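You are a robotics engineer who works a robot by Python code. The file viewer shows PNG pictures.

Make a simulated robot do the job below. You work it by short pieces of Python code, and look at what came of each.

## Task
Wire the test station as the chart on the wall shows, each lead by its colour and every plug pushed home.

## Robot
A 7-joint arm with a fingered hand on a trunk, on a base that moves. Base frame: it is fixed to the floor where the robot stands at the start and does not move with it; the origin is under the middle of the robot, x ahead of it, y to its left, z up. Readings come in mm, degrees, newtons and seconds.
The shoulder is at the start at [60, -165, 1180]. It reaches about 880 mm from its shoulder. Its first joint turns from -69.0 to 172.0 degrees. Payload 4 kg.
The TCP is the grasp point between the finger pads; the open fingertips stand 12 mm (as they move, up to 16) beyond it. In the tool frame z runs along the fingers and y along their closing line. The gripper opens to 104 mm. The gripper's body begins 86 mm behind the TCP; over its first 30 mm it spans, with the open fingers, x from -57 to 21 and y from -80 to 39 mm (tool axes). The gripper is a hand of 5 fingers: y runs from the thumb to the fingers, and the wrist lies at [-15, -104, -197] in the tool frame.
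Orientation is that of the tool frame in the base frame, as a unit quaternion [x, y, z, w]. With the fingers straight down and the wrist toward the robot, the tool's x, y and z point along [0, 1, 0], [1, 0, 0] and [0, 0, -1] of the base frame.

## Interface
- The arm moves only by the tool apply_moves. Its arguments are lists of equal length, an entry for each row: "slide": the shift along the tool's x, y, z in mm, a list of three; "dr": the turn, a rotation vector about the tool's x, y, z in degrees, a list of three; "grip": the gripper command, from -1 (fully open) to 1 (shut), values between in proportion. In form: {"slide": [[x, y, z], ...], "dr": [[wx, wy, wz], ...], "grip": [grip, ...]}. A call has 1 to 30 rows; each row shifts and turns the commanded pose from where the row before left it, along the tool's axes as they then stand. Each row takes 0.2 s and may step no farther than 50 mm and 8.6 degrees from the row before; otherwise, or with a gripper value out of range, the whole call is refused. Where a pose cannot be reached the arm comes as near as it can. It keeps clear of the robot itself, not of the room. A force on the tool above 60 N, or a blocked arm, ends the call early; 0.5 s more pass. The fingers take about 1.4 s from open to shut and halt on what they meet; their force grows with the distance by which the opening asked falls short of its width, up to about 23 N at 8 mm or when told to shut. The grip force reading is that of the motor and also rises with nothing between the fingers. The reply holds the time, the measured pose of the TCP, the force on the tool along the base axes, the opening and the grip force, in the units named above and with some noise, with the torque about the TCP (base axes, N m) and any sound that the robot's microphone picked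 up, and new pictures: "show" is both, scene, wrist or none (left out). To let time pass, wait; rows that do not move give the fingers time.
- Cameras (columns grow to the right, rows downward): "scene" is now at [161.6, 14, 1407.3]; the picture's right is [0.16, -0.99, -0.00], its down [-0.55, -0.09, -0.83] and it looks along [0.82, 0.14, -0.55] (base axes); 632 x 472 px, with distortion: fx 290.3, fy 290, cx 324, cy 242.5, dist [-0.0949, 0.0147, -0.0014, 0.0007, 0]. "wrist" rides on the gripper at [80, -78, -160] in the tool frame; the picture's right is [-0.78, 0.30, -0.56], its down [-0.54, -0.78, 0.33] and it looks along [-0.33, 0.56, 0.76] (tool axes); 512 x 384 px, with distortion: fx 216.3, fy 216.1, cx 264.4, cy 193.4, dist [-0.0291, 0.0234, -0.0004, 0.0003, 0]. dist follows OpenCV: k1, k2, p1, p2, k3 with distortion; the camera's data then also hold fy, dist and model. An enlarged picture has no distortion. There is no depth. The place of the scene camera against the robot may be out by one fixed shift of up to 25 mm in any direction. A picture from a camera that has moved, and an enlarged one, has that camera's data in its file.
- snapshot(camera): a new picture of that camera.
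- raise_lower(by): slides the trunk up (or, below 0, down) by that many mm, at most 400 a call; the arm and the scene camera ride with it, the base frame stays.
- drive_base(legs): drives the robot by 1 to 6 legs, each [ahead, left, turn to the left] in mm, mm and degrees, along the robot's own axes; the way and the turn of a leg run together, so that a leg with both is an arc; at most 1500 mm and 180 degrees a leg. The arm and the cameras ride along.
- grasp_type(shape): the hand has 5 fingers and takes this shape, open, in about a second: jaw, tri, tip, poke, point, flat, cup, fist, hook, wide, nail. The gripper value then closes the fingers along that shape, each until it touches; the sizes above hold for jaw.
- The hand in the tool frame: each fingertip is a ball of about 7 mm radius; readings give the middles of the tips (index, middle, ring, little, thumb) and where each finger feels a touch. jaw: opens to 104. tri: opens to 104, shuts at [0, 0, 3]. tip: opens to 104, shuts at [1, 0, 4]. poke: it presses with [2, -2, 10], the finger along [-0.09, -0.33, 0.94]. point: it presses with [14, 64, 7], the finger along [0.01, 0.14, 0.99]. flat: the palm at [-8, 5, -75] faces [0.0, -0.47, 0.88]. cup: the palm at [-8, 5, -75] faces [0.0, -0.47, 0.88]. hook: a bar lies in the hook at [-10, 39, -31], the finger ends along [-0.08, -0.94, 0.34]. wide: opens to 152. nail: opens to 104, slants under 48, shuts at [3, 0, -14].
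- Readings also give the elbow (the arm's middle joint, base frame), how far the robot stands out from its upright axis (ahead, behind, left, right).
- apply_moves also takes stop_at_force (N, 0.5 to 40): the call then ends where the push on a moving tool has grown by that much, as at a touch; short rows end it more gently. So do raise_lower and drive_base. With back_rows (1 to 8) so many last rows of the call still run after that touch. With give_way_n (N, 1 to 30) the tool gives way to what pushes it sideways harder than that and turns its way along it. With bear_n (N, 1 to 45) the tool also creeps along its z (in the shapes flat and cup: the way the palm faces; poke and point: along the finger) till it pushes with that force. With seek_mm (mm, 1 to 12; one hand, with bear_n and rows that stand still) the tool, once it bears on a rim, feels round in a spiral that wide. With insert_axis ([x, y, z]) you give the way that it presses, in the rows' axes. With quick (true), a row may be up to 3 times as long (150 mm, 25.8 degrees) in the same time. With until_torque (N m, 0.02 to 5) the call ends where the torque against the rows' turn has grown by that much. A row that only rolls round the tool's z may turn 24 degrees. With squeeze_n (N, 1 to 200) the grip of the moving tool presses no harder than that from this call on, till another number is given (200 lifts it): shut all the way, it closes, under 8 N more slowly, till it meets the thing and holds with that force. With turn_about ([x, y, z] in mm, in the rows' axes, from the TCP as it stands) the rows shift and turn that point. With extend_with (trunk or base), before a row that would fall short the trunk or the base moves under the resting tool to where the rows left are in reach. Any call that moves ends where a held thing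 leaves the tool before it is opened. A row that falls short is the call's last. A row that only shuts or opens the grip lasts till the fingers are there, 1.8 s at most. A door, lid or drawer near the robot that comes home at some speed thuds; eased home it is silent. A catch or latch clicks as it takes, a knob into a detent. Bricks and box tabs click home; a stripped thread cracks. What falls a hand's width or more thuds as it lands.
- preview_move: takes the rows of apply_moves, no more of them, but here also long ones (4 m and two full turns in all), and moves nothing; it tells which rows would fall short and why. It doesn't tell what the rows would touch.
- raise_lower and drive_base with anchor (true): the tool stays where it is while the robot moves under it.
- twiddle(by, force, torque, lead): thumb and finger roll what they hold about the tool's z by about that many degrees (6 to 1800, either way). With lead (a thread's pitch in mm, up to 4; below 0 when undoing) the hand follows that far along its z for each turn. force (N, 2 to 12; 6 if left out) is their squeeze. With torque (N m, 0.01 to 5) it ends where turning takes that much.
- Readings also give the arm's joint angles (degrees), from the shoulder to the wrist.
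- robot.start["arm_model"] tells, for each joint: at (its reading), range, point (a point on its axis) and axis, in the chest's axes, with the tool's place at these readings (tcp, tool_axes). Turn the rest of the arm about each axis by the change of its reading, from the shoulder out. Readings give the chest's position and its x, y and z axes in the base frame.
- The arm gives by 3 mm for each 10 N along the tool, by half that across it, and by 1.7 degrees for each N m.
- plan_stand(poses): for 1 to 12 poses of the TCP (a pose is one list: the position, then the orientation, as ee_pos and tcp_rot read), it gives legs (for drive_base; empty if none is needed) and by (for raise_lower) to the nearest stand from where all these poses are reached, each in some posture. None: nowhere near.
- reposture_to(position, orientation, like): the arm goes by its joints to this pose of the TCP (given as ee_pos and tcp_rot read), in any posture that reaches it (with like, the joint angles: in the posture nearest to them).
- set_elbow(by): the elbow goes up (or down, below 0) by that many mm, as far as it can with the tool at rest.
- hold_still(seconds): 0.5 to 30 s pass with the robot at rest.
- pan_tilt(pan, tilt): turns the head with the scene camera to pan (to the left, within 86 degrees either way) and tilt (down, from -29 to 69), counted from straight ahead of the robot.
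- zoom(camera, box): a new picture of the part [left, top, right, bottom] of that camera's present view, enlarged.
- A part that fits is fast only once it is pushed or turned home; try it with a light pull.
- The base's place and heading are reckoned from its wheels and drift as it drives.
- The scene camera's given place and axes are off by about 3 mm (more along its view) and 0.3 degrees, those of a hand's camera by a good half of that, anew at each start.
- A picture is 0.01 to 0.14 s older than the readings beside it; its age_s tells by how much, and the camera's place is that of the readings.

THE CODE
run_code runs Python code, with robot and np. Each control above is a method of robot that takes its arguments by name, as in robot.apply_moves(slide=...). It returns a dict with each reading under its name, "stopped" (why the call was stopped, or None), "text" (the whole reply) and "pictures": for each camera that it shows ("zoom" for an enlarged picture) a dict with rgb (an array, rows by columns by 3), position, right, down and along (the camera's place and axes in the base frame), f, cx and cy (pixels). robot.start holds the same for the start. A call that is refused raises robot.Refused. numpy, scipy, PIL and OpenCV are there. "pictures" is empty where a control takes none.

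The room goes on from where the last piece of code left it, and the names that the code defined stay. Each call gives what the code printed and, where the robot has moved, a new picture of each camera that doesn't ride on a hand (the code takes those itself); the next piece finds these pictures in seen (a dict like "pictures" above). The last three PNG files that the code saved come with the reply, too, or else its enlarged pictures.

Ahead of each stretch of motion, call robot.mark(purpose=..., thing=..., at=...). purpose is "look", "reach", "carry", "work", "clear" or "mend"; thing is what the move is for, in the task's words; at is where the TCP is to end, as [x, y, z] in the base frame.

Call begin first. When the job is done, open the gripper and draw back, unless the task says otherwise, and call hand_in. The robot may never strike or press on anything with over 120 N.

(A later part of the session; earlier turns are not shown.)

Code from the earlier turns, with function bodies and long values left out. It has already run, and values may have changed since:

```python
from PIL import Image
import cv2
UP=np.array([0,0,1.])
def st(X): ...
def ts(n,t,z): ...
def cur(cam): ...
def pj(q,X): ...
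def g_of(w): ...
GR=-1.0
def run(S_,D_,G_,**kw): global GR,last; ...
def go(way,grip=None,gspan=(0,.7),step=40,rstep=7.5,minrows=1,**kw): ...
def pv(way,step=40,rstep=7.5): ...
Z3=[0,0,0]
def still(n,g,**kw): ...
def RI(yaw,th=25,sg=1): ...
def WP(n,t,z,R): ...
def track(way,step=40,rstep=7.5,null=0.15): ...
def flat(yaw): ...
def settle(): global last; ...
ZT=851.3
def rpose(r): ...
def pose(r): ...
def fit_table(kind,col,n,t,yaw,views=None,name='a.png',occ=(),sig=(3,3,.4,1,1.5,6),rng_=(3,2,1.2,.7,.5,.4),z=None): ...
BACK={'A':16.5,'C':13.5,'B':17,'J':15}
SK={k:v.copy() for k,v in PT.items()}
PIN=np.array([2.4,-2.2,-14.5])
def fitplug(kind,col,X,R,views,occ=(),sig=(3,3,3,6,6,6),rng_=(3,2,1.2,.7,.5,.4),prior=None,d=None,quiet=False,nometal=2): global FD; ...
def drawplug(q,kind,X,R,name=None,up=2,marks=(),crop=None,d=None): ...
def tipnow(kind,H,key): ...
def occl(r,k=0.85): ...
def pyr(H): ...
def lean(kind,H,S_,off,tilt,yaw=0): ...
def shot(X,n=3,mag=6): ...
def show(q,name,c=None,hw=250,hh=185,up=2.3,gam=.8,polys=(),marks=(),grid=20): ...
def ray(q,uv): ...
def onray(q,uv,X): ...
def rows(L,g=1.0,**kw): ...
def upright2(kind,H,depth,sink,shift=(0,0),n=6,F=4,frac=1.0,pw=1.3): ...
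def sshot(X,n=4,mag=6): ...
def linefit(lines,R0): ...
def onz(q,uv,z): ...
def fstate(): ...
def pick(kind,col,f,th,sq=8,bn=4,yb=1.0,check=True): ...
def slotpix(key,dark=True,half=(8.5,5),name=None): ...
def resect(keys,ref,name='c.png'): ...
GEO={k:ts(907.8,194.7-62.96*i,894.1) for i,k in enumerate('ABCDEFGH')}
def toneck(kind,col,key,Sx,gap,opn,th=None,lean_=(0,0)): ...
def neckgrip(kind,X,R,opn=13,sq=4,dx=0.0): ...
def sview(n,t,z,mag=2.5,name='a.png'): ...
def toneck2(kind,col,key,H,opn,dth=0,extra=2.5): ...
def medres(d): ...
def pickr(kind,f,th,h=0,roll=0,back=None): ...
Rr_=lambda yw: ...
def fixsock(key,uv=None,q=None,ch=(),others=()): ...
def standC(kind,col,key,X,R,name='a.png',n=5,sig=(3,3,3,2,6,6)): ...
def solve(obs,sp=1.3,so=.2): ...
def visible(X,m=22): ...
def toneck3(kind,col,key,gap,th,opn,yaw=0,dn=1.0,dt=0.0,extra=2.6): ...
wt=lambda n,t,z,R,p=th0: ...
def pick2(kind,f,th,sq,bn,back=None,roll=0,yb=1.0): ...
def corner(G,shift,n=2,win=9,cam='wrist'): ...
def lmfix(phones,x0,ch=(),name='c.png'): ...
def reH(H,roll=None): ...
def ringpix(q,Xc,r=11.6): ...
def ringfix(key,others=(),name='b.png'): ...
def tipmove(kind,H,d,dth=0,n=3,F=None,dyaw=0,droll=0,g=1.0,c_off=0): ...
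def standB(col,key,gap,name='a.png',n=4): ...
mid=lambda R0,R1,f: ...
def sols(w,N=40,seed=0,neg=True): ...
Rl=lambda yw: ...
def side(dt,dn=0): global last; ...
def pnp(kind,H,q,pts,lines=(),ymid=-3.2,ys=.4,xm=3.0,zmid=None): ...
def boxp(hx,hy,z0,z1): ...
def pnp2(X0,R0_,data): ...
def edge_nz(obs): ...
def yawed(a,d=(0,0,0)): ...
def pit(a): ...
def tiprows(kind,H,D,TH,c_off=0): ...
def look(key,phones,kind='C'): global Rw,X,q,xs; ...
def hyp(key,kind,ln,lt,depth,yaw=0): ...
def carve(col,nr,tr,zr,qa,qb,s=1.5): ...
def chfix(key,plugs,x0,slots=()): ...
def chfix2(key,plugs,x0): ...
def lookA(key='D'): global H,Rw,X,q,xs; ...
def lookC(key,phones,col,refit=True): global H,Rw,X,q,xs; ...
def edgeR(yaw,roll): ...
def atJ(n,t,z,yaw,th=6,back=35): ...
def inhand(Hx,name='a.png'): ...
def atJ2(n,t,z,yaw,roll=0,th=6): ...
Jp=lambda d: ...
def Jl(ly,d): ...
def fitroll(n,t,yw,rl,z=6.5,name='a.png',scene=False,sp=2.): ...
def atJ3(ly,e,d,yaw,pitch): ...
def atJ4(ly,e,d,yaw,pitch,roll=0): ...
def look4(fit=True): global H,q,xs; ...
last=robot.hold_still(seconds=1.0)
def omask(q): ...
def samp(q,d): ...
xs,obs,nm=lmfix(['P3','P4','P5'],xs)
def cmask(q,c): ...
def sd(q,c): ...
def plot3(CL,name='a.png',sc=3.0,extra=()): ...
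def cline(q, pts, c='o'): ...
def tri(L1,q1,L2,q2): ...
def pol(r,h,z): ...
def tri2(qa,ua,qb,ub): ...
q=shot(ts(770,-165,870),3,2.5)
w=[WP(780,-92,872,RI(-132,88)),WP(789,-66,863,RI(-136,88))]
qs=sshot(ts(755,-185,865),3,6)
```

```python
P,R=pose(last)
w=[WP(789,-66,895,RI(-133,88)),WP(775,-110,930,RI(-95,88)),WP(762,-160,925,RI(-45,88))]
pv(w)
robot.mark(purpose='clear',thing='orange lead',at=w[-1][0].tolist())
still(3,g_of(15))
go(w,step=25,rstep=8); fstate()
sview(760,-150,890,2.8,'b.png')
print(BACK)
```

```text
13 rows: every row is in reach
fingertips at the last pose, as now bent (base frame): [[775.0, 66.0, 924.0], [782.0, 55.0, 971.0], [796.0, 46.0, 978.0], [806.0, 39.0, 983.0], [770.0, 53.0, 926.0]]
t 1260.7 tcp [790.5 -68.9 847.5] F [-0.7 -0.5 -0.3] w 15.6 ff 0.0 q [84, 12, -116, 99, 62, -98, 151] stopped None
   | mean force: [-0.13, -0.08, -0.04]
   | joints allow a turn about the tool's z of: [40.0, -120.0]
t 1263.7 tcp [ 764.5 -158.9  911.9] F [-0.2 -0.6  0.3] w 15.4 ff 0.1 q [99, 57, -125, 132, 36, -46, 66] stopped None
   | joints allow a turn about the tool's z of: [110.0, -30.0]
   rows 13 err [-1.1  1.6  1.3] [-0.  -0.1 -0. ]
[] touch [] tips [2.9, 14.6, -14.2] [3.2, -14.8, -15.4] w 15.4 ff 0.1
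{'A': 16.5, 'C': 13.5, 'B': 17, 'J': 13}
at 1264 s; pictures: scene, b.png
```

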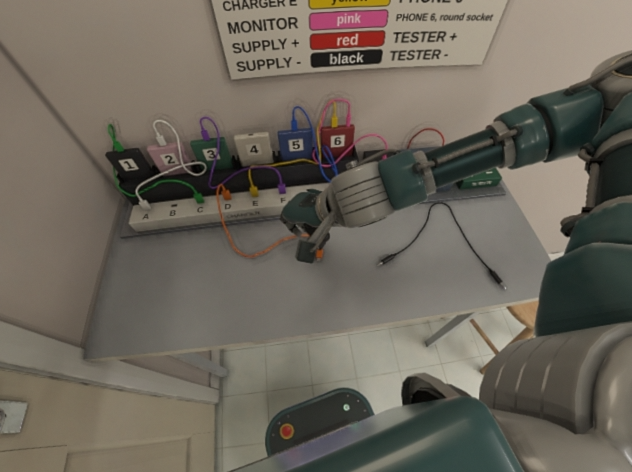

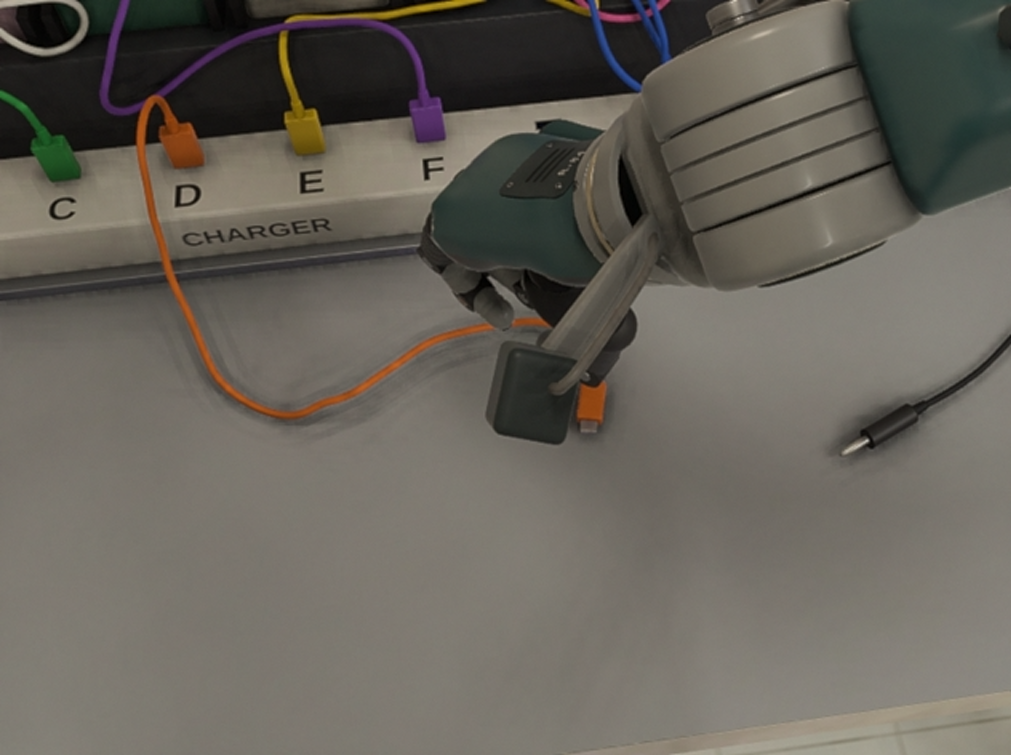

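```python
o,d=ray(qs,(334,266)); Xf=o+d*(ZT+6.5-o[2])/d[2]; print(st(Xf))
```

```text
[ 745.6 -190.   857.8]
at 1264 s; pictures: none, as the robot has not moved
```

```python
f=fit_table('C','orange',745,-186,175,views=['wrist'],occ=occl(last),sig=(4,4,.4,4,1.5,6),rng_=(5,3,2,1.2,.7,.5,.4))
q=shot(ts(765,-180,855),3,4); show(q,'b.png',hw=250,hh=185,grid=0)
```

```text
fit d [-4.7 -2.6  0.1 -2.1 -0.6 -8.8] n 106 med 0.30 px
orange C [ 749.9 -183.8  854.6] yaw 166.2 pitch 0.7 roll -2.0
at 1264 s; pictures: a.png, b.png
```

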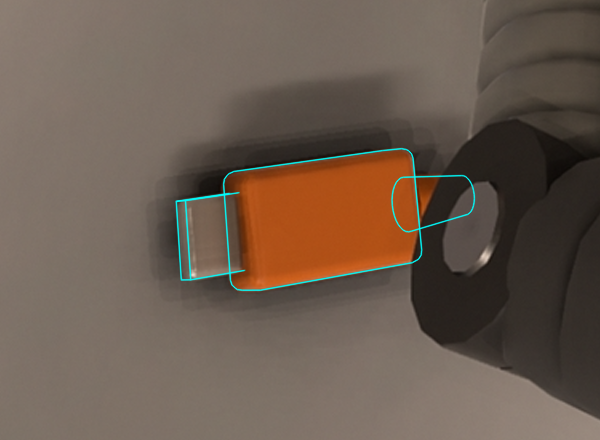

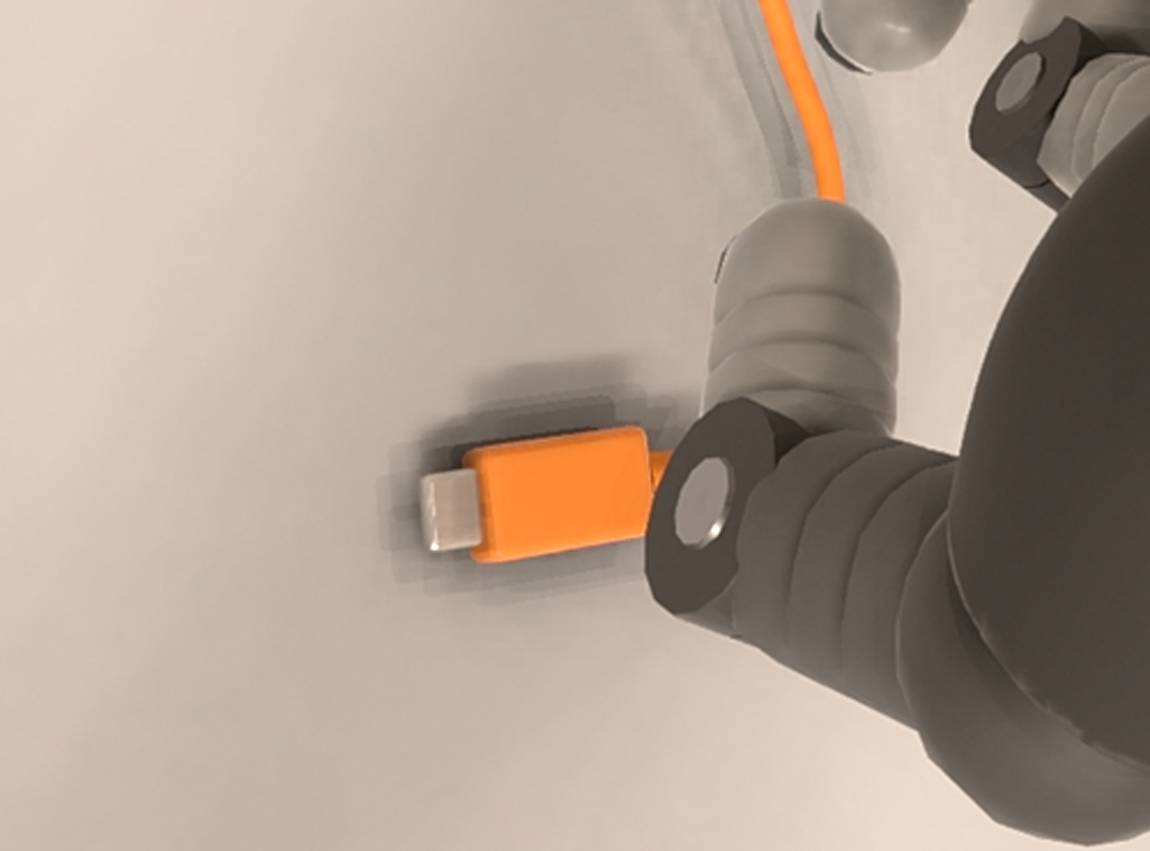

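```python
hv=pickr('C',f,4,15,0,28.8)
w=[WP(770,-182,900,mid(RI(-45,88),hv[1],.7)),hv]
pv(w)
robot.mark(purpose='reach',thing='small orange plug, by its neck',at=pickr('C',f,4,0,0,28.8)[0].tolist())
go(w,step=20,rstep=7); settle()
f=fit_table('C','orange',*f,views=['wrist'],occ=occl(last))
P,R=pose(last); q=shot(P+R@np.array([12,-2,0.]),3,5); show(q,'b.png',hw=250,hh=185,grid=0)
print(last['fingertips'])
```

```text
5 rows: every row is in reach
fingertips at the last pose, as now bent (base frame): [[798.0, 50.0, 873.0], [812.0, 32.0, 906.0], [830.0, 29.0, 912.0], [842.0, 29.0, 918.0], [800.0, 20.0, 874.0]]
t 1265.5 tcp [ 779.4 -188.3  857.5] F [0.1 0.5 0. ] w 15.4 ff 0.1 q [91, 60, -124, 112, 98, -25, -23] stopped None
   | joints allow a turn about the tool's z of: [0.0, -170.0]
   rows 6 err [-0.3  0.5 -1.4] [ 0.2  0.2 -0.3]
fit d [-0.4  1.  -0.5  0.5  0.2 -0.3] n 125 med 0.34 px
orange C [ 750.1 -184.9  854.1] yaw 165.9 pitch -0.2 roll 0.5
[[2.9, 14.6, -14.2], [-7.6, -3.2, -48.3], [-24.5, -7.5, -55.3], [-36.7, -8.1, -62.1], [3.2, -14.8, -15.4]]
at 1266 s; pictures: scene, a.png, b.png
```

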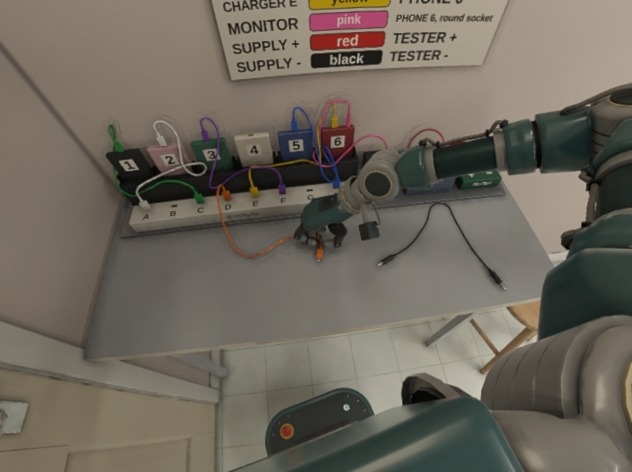

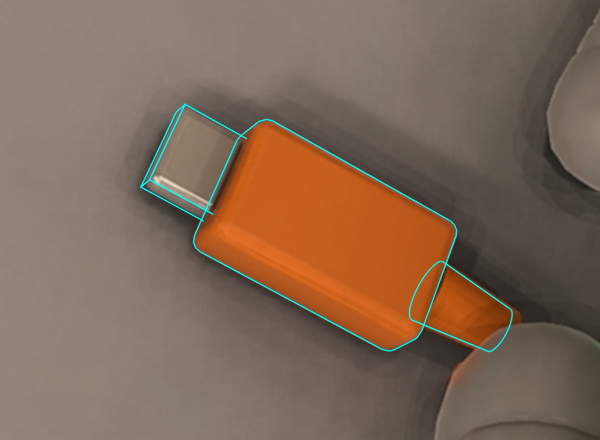

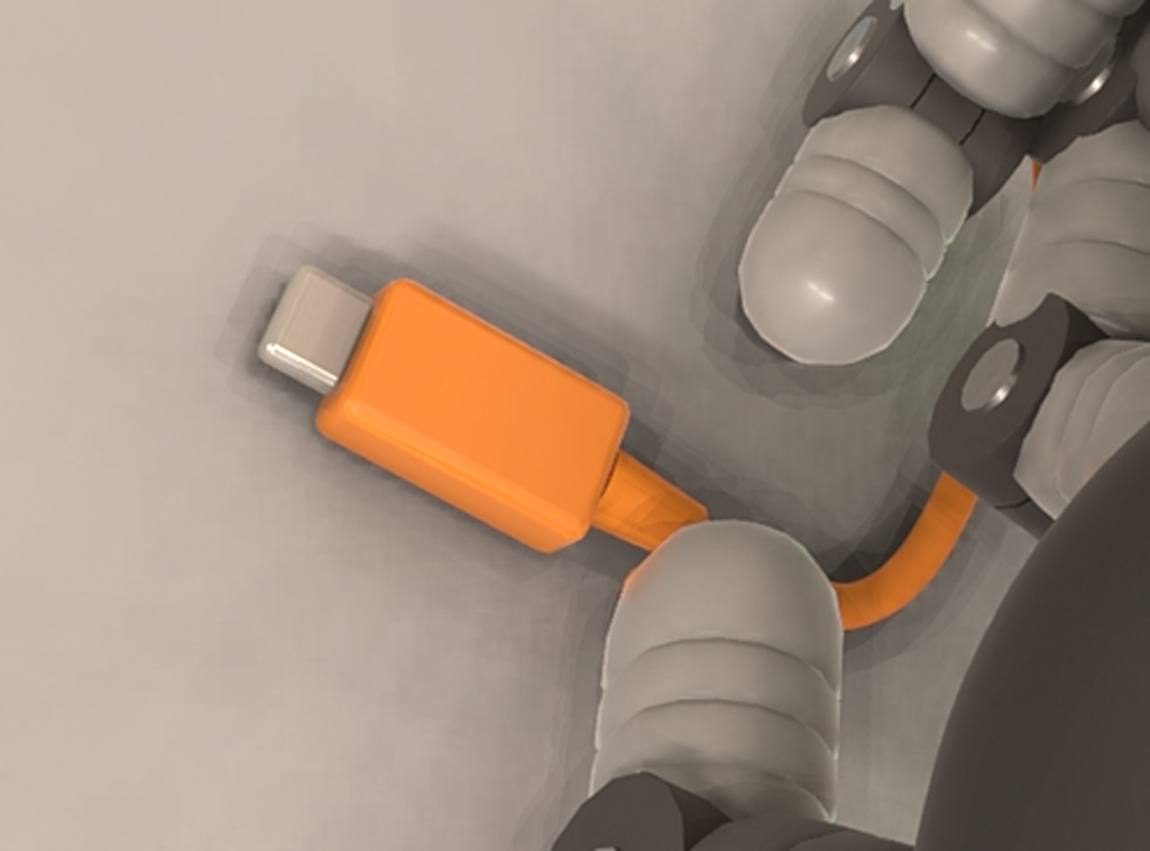

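```python
w=pickr('C',f,4,4,0,28.6); w=(w[0]+w[1][:,1]*0.3,w[1])
go([w],step=14)
rows([(0,0,-1.4)]*6,g=GR,stop_at_force=2.2); settle(); fstate()
f2=fit_table('C','orange',*f,views=['wrist'],occ=occl(last),sig=(3,3,1.2,1,1.5,6))
P,R=pose(last)
X0=ts(f2[0],f2[1],ZT+3.25); q=shot(X0-flat(f2[2])[:,0]*18,4,6)
X,Rp=fitplug('C','orange',X0,flat(f2[2]),[q],occl(last),sig=(3,3,.3,1,1.5,6))
print('shoulder in tool',R.T@(X-Rp[:,0]*21.7-P),'axis',R.T@Rp[:,0]*57.3,'pin',st(P+R@PIN))
drawplug(q,'C',X,Rp,'b.png',up=2.2,crop=(1100,820))
```

```text
t 1266.6 tcp [ 780.1 -190.6  848.3] F [-0.6  0.7 -0.3] w 15.4 ff 0.0 q [90, 60, -124, 112, 96, -24, -22] stopped None
   | joints allow a turn about the tool's z of: [0.0, -170.0]
   rows 1 err [ 0.4 -0.8  0.3] [-0.3 -0.2  0.2]
t 1268.5 tcp [ 780.1 -191.5  842.7] F [0.1 1.2 0.7] w 15.4 ff 0.1 q [90, 60, -124, 111, 95, -23, -22] stopped stopped in row 6: the force on the tool changed by as much as was asked; the commanded pose now lies on the row's line, as far along as the tool got
   | touch: [[2.9, 14.8, -6.4], -, -, -, -]
   | joints allow a turn about the tool's z of: [0.0, -170.0]
   | stopped in row 6: the force on the tool changed by as much as was asked; the commanded pose now lies on the row's line, as far along as the tool got
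['mean force: [0.28, 0.19, 1.16]'] touch [[3.9, 14.5, -7.6]] tips [2.9, 14.6, -14.2] [3.2, -14.8, -15.4] w 15.4 ff 0.0
fit d [-1.1  0.9 -0.5  0.2  1.3 -0.5] n 128 med 0.40 px
orange C [ 750.9 -186.   854. ] yaw 165.3 pitch -1.3 roll 0.2
fit d [ 0.1  0.2 -0.2  0.4  0.9  0.2] n 128 med 0.39 px
shoulder in tool [  8.5  -1.9 -11.5] axis [57.1  0.4  4.6] pin [ 777.8 -193.4  857.4]
at 1269 s; pictures: scene, a.png, b.png
```

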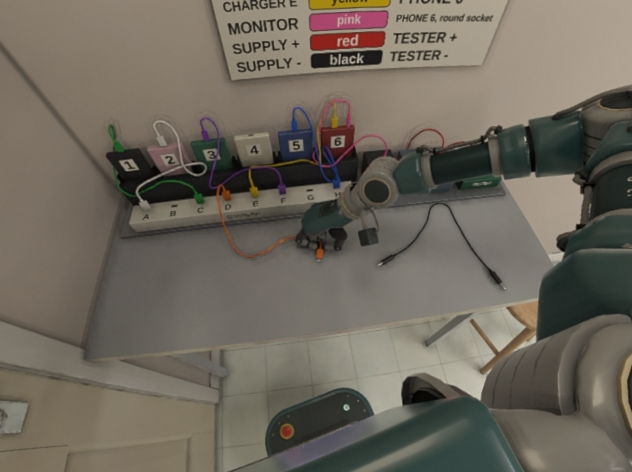

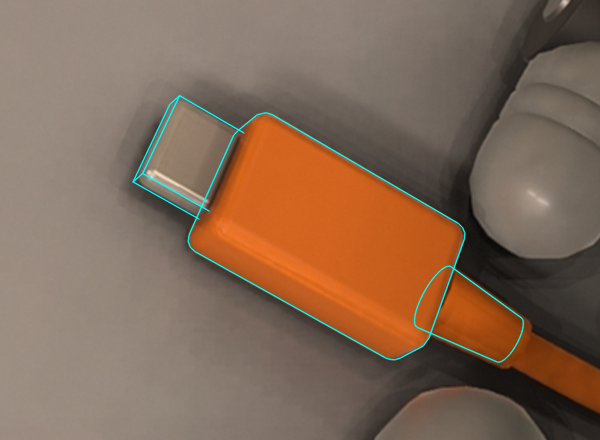

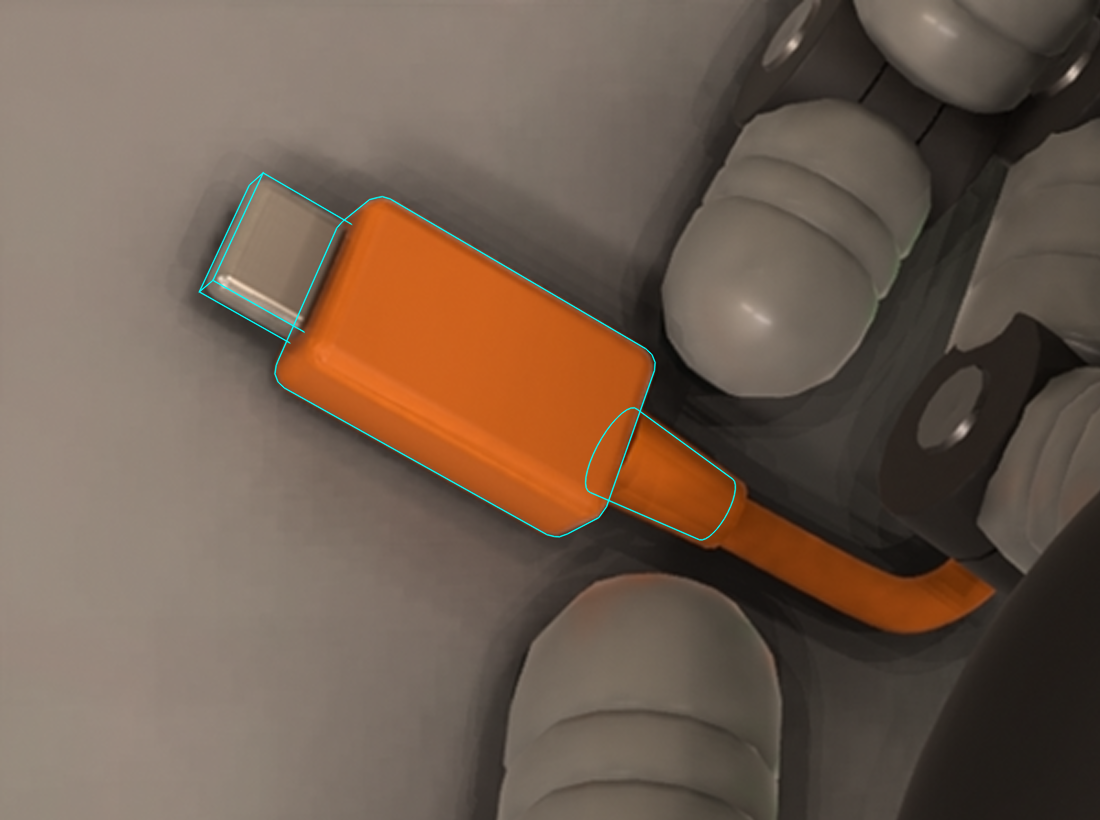

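```python
tp=np.array(last['fingertips'])
th_=np.linspace(0,2*np.pi,40)
polys=[]
for i in (0,4):
    c=P+R@tp[i]; u=pj(q,c); dep=np.linalg.norm(c-q['position']); r_=6.2*q['f']/((c-q['position'])@q['along'])
    polys.append(np.c_[u[0]+r_*np.cos(th_),u[1]+r_*np.sin(th_)])
show(q,'a.png',hw=250,hh=185,grid=0,polys=polys,marks=[P+R@tp[0],P+R@tp[4],P+R@np.array([3,-2,-11.5])])
```

```text
at 1269 s; pictures: a.png
```

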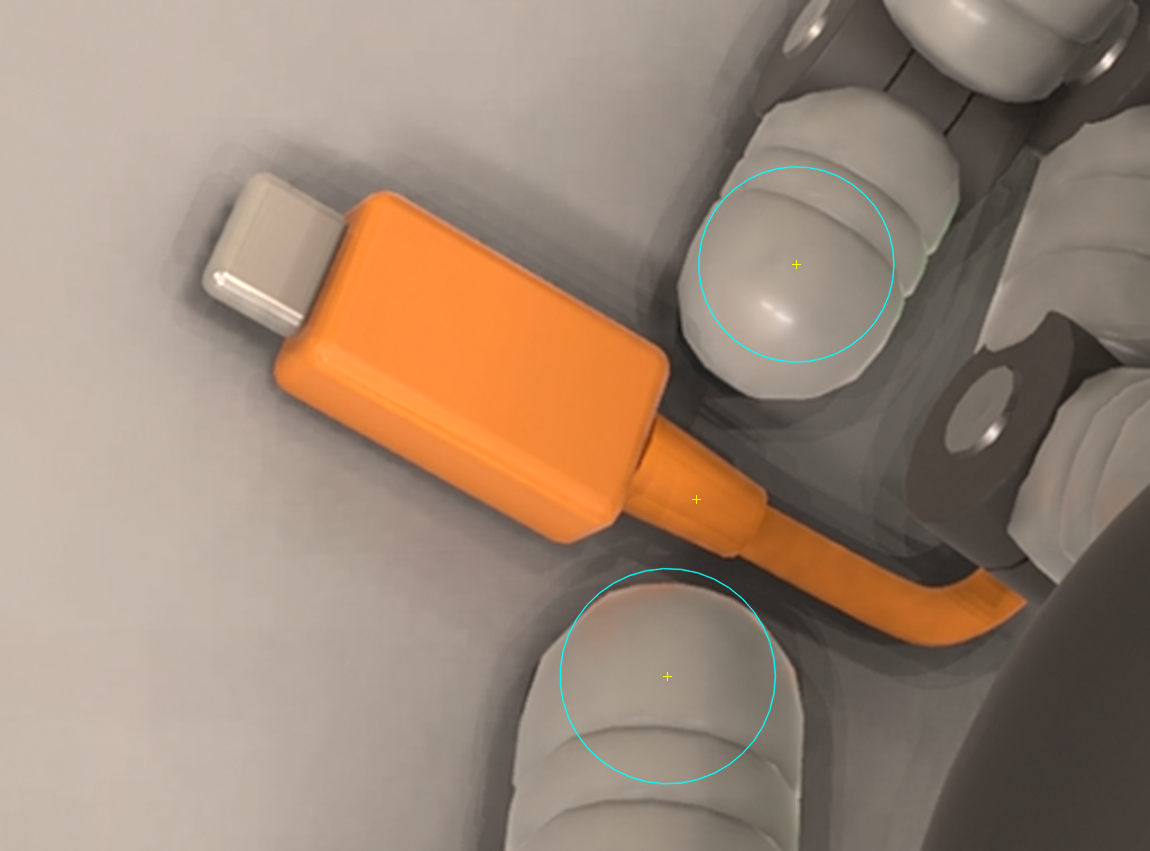

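```python
R=rpose(last)[1]
robot.mark(purpose='reach',thing='small orange plug, by its neck',at=(P+R@np.array([-1.2,1.0,0])).tolist())
run([np.array([-1.25,1.0,-0.2]),Z3],[Z3]*2,[GR]*2)
still(3,1.0,squeeze_n=6,bear_n=2.3,insert_axis=(R.T@-UP).tolist()); fstate()
P,R=pose(last); H=(np.array([9.7+21.7,-3.2,-11.5+1.6]),R.T@Rp)
def inh(H,name='a.png',ym=-3.2,n=4):
    P0,R0=pose(last); X,Rq=P0+R0@H[0],R0@H[1]; q=shot(X-Rq[:,0]*14,n)
    def pr(X,R):
        x=R0.T@(X-P0); a=R0.T@R[:,0]; p=x+a*(3-x[0])/a[0]; return np.array([(p[1]-ym)/.15])
    X,Rq=fitplug('C','orange',X,Rq,[q],occl(last),sig=(2,2,3,6,8,8),prior=pr,nometal=99)
    H=(R0.T@(X-P0),R0.T@Rq); a=H[1][:,0]
    print('front',H[0],'shoulder',H[0]-a*21.7,'at pinch',H[0]+a*(3-H[0][0])/a[0],'pyr',pyr(H))
    drawplug(q,'C',X,Rq,name,up=2.2,crop=(1100,820)); return H
H=inh(H)
```

```text
t 1269.6 tcp [ 781.  -189.7  841.8] F [-0.5  0.   2. ] w 15.3 ff 0.0 q [89, 59, -124, 111, 96, -23, -23] stopped None
   | touch: [[3.9, 15.1, -6.9], -, -, -, -]
   | joints allow a turn about the tool's z of: [0.0, -170.0]
t 1271.5 tcp [ 781.2 -189.5  841.8] F [ 0.7 -0.   2. ] w 0.2 ff 6.3 q [89, 59, -124, 111, 96, -23, -23] stopped None
   | mean force: [0.46, -0.2, 1.46]
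   | touch: [[3.6, 0.4, -10.1], -, -, -, [4.3, -4.7, -10.7]]
   | joints allow a turn about the tool's z of: [0.0, -170.0]
['mean force: [0.46, -0.2, 1.46]'] touch [[3.6, 0.4, -10.1], [4.3, -4.7, -10.7]] tips [3.8, 4.6, -14.3] [3.6, -10.5, -16.6] w 0.2 ff 6.3
fit d [ 0.4  2.5  0.6 -4.  -8.4  4.5] n 71 med 0.58 px
front [ 31.8  -5.7 -10.4] shoulder [10.2 -4.1 -9.1] at pinch [ 3.  -3.5 -8.6] pyr [ -3.6  -4.4 176.5]
at 1272 s; pictures: scene, a.png
```

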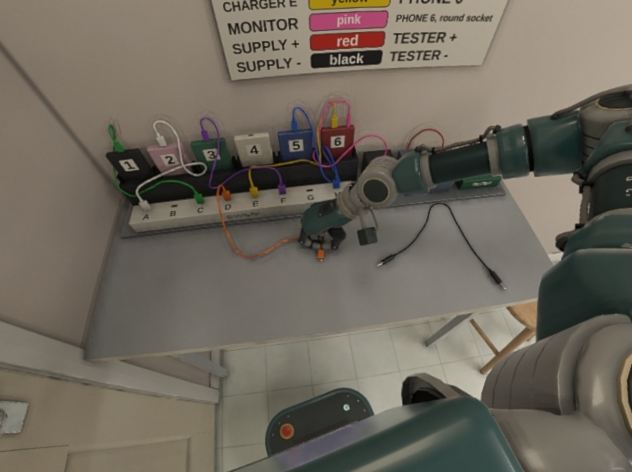

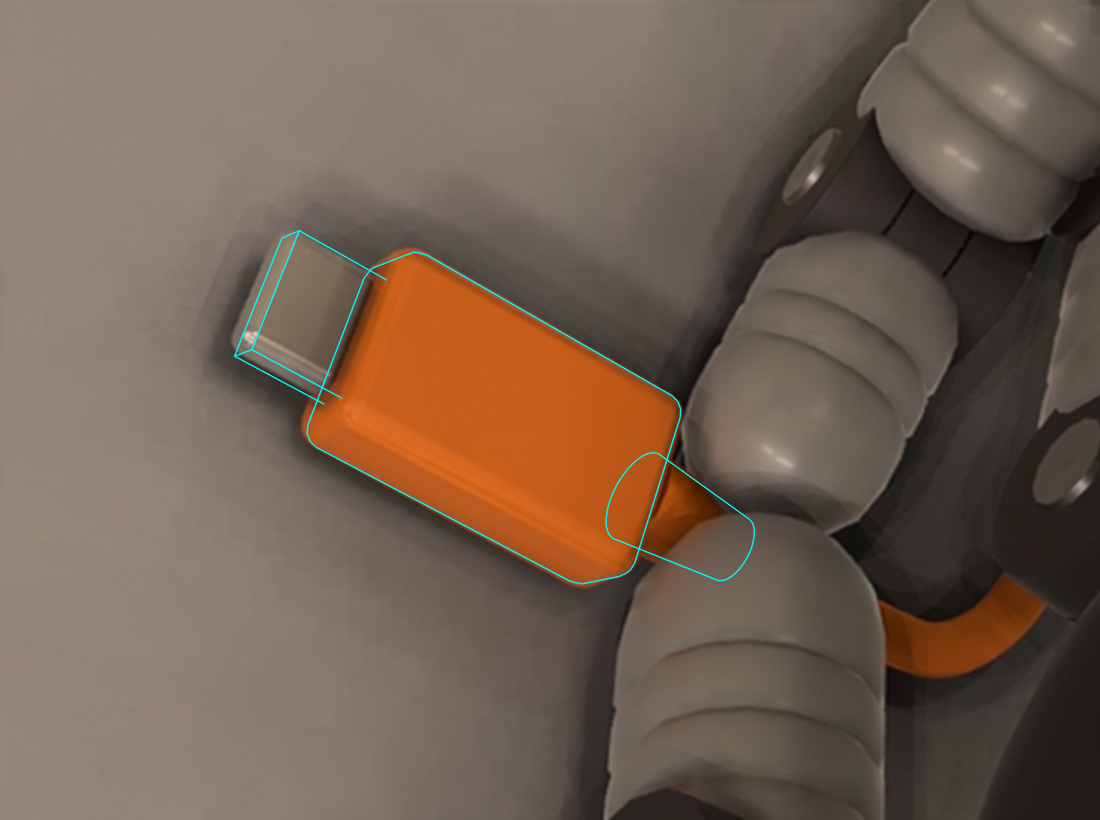

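```python
H=inh(H,ym=-4.4)
robot.mark(purpose='carry',thing='small orange plug',at=(pose(last)[0]+UP*14).tolist())
rows([(0,0,2),(0,0,4),(0,0,8)],1.0); settle(); fstate()
H=inh(H,'b.png',ym=-4.4)
q=sshot(pose(last)[0]+pose(last)[1]@np.array([20,0,-10.]),4,6); show(q,'c.png',hw=160,hh=120,up=3.5,grid=0)
```

```text
fit d [ 0.6  0.1  0.4  0.4  2.9 -1.5] n 73 med 0.30 px
front [ 32.4  -5.9 -10.9] shoulder [ 10.7  -4.9 -10.6] at pinch [  3.   -4.6 -10.5] pyr [ -0.9  -2.7 176.8]
t 1272.5 tcp [ 780.7 -190.2  856.1] F [-0.   0.2  0.1] w 0.0 ff 6.5 q [91, 60, -123, 112, 96, -25, -22] stopped None
   | touch: [[4.0, -0.2, -10.4], -, -, -, [4.5, -5.3, -9.3]]
   | joints allow a turn about the tool's z of: [0.0, -170.0]
['mean force: [0.01, 0.2, -0.41]'] touch [[4.3, 0.0, -10.2], [5.3, -4.5, -9.8]] tips [3.8, 4.6, -14.3] [3.3, -10.3, -15.1] w 0.0 ff 6.0
fit d [ 0.  -0.2 -0.8  2.   1.4 -0.2] n 73 med 0.37 px
front [ 32.5  -5.6 -10.1] shoulder [ 10.8  -4.7 -10.3] at pinch [  3.   -4.4 -10.3] pyr [  0.5  -2.4 178.8]
at 1273 s; pictures: scene, a.png, b.png, c.png
```

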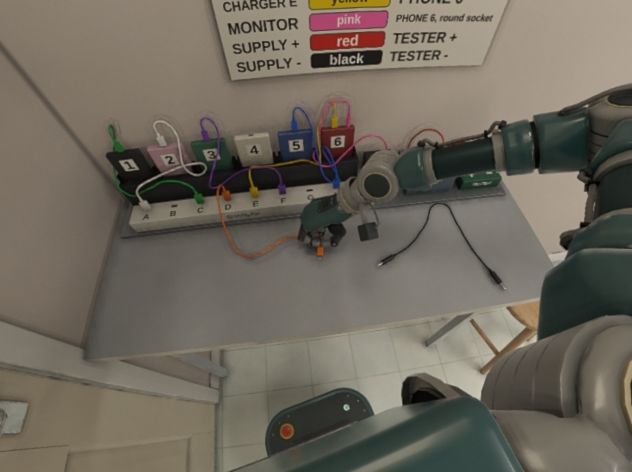

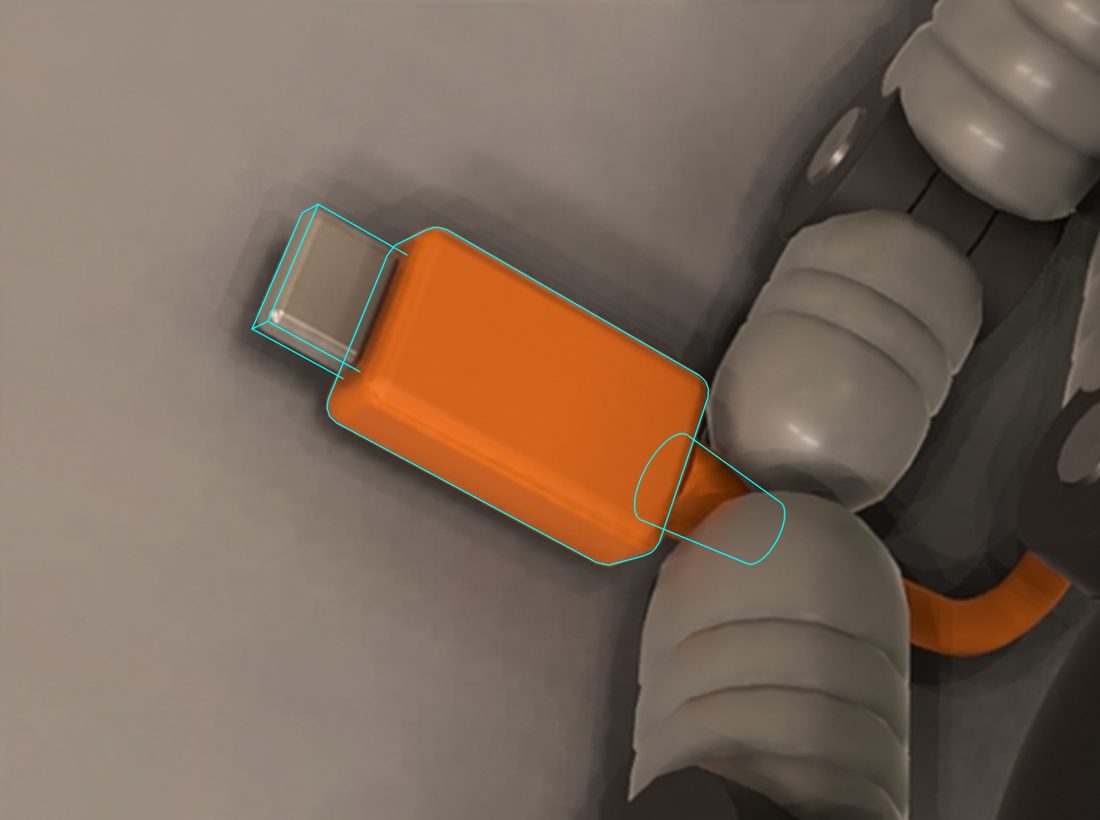

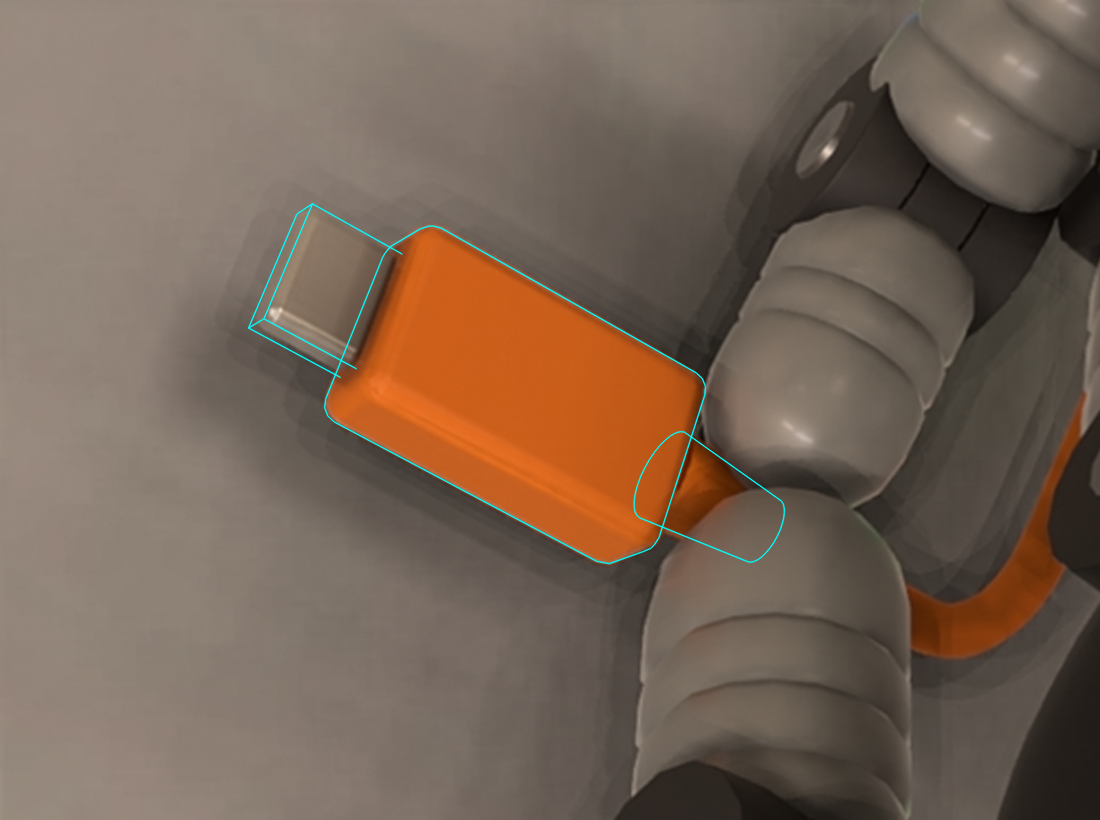

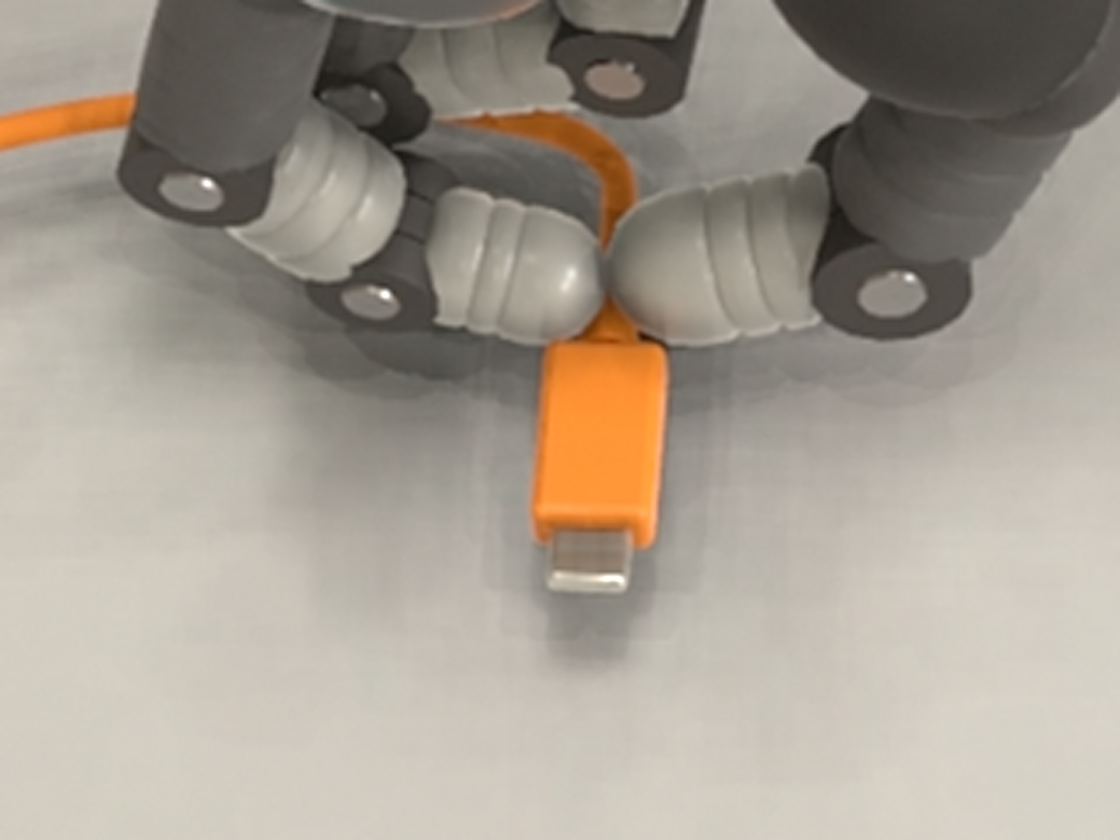

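```python
H=(H[0],H[1]@np.diag([1,-1,-1.])); print(pyr(H))
w=[WP(782,-185,925,RI(-11,84)),WP(808,-160,1020,RI(-3,56)),lean('C',H,SK['P4'],(-50,-20,38),32)]
pv(w); track(w)
robot.mark(purpose='carry',thing='small orange plug',at=lean('C',H,SK['P4'],(-1,0,6),25)[0].tolist())
go(w,step=25,rstep=6); settle(); fstate()
H=inh(H,'a.png',ym=-4.4)
sview(900,-70,1000,2.6,'b.png')
```

```text
[ 0.5 -2.4 -1.2]
10 rows: every row is in reach
fingertips at the last pose, as now bent (base frame): [[925.0, 180.0, 1085.0], [896.0, 165.0, 1120.0], [901.0, 163.0, 1137.0], [904.0, 162.0, 1150.0], [928.0, 166.0, 1087.0]]
0 [ 781. -190.  856.] [  83.   62. -113.  111.   94.  -30.  -23.] e0 0 wr [ 783. -298. 1052.] el [ 646. -549. 1196.]
3 [ 794. -176.  950.] [ 81.  68. -96. 126.  69. -41. -10.] e0 0 wr [ 740. -276. 1143.] el [ 623. -569. 1200.]
6 [ 830. -151. 1023.] [ 79.  65. -86. 132.  50. -47.  -8.] e0 0 wr [ 715. -250. 1187.] el [ 633. -560. 1196.]
9 [ 931. -100. 1074.] [ 77.  53. -80. 118.  36. -46. -11.] e0 0 wr [ 774. -201. 1198.] el [ 682. -507. 1180.]
10 [ 952.  -90. 1081.] [ 77.  50. -79. 115.  34. -45. -13.] e0 0 wr [ 790. -191. 1197.] el [ 690. -495. 1175.]
t 1276.2 tcp [ 953.2  -90.9 1080.4] F [-0.6  0.8  0.6] w 0.0 ff 6.3 q [100, 50, -107, 116, 27, -38, 9] stopped None
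   | touch: [[3.5, -0.2, -10.3], -, -, -, [5.3, -4.8, -9.9]]
   | joints allow a turn about the tool's z of: [210.0, -220.0]
   rows 14 err [ 0.8 -0.7 -0.4] [ 0.2  0.1 -0.2]
['mean force: [-0.09, -0.2, -0.7]'] touch [[3.3, 0.7, -9.9], [5.8, -5.6, -10.0]] tips [3.8, 4.6, -14.3] [3.3, -10.3, -15.1] w 0.0 ff 5.6
fit d [-0.2  0.8  0.7  5.8 -0.8  1.4] n 73 med 0.13 px
front [32.2 -4.8 -9.4] shoulder [10.6 -4.4 -9.9] at pinch [  3.   -4.3 -10. ] pyr [ 1.3 -1.   4.6]
at 1277 s; pictures: scene, a.png, b.png
```

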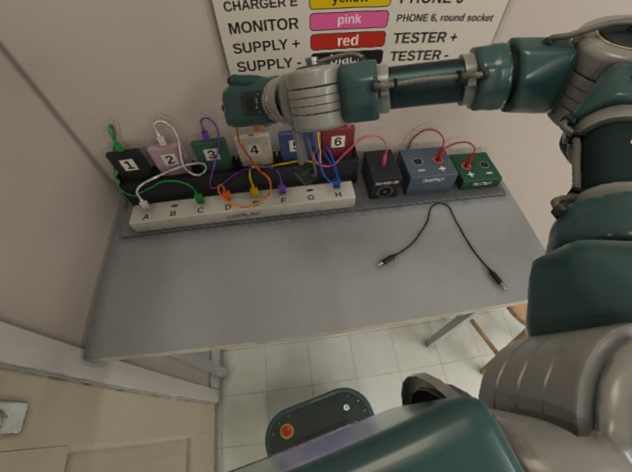

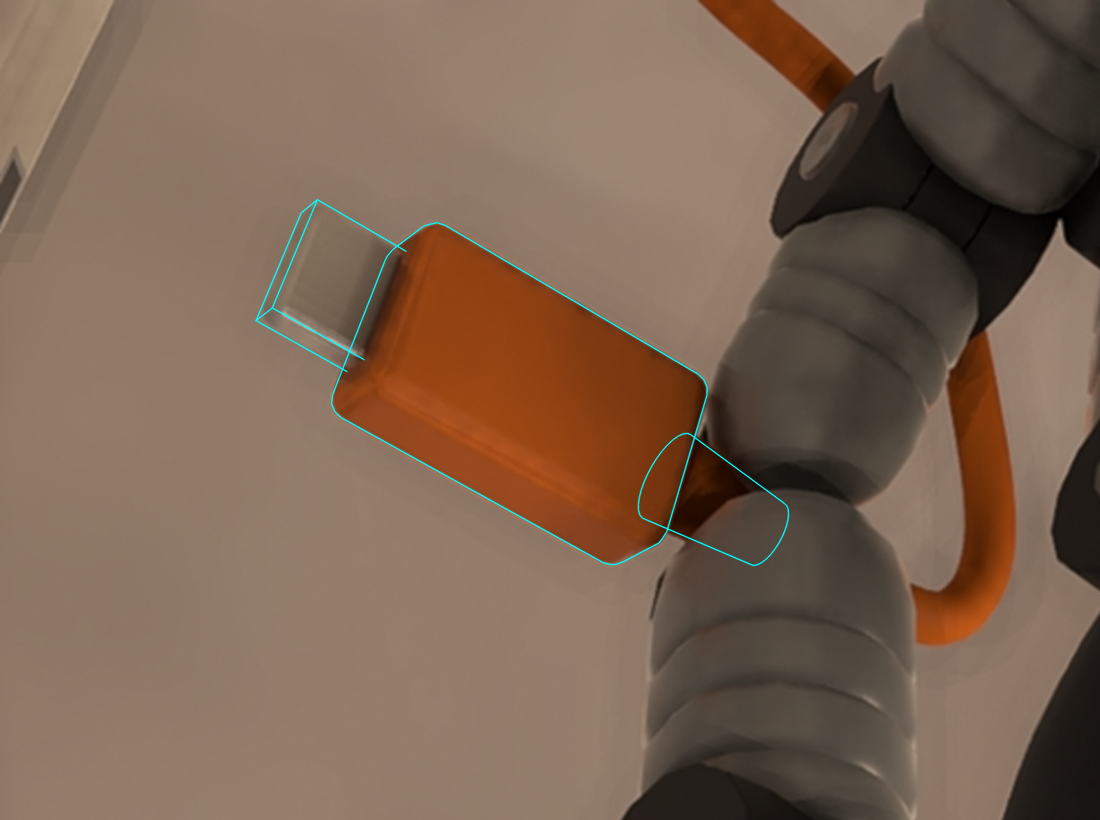

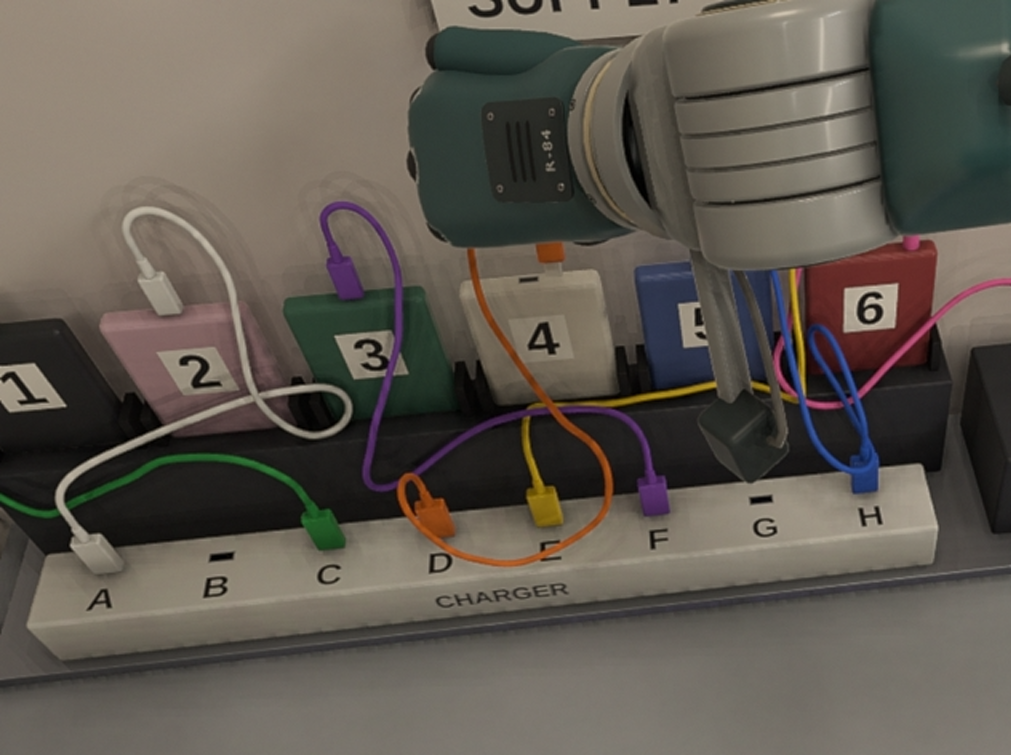

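```python
print(last['chest position'], last['elbow'])
w=[lean('C',H,SK['P4'],(-16,-3,20),27),lean('C',H,SK['P4'],(-1.5,0,7),23)]
pv(w)
go(w,step=12,rstep=4); settle(); fstate()
xs,obs,nm=lmfix(['P3','P4','P5'],xs); SK['P4']=GEO['P4']+xs
H=inh(H,'c.png',ym=-4.3); tipnow('C',H,'P4')
q=shot(SK['P4']+UP*8,n=5); P0,R0=pose(last)
drawplug(q,'C',P0+R0@H[0],R0@H[1],'a.png',up=3.0,crop=(1100,850),marks=[SK['P4']])
qs=sshot(SK['P4']+UP*5,5,6); show(qs,'b.png',hw=120,hh=90,up=4.6,grid=0,marks=[SK['P4'],P0+R0@(H[0]+H[1][:,0]*6.4)])
```

```text
[357.6, -54.6, 1226.2] [805.8, -276.4, 1261.9]
2 rows: every row is in reach
fingertips at the last pose, as now bent (base frame): [[959.0, 211.0, 1057.0], [928.0, 191.0, 1086.0], [931.0, 187.0, 1104.0], [932.0, 186.0, 1117.0], [964.0, 196.0, 1058.0]]
t 1278.1 tcp [ 993.5  -70.6 1053.5] F [ 0.6  0.5 -0.1] w 0.0 ff 6.2 q [88, 47, -101, 106, 10, -27, 9] stopped None
   | touch: [[4.3, -0.8, -10.2], -, -, -, [4.5, -4.4, -10.0]]
   | joints allow a turn about the tool's z of: [190.0, -40.0]
   rows 5 err [-1.8 -1.4 -0.4] [-0.   0.3  0.3]
['mean force: [0.44, 0.19, -0.44]'] touch [[3.5, 0.3, -9.8], [5.3, -6.2, -10.3]] tips [3.8, 4.6, -14.3] [2.0, -10.8, -15.3] w 0.0 ff 5.9
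shift [-1.7 -1.2 -0.2] {"('P3', 0)": 0.48, "('P3', 1)": 0.42, "('P3', 2)": 0.24, "('P3', 3)": 0.32, "('P4', 0)": 0.06, "('P4', 1)": 0.12, "('P4', 2)": 0.09, "('P4', 3)": 0.13, "('P5', 0)": 0.31, "('P5', 2)": 0.42, "('P5', 3)": 0.35}
fit d [-0.2  0.4  0.5  0.9 -0.6  0.6] n 77 med 0.15 px
front [32.  -4.5 -8.9] shoulder [10.3 -4.3 -9.6] at pinch [ 3.  -4.2 -9.9] pyr [ 1.9 -0.5  5.5]
tip-socket [-2.5 -1.   7.1] axis [-22.1   0.6]
at 1279 s; pictures: scene, c.png, a.png, b.png
```

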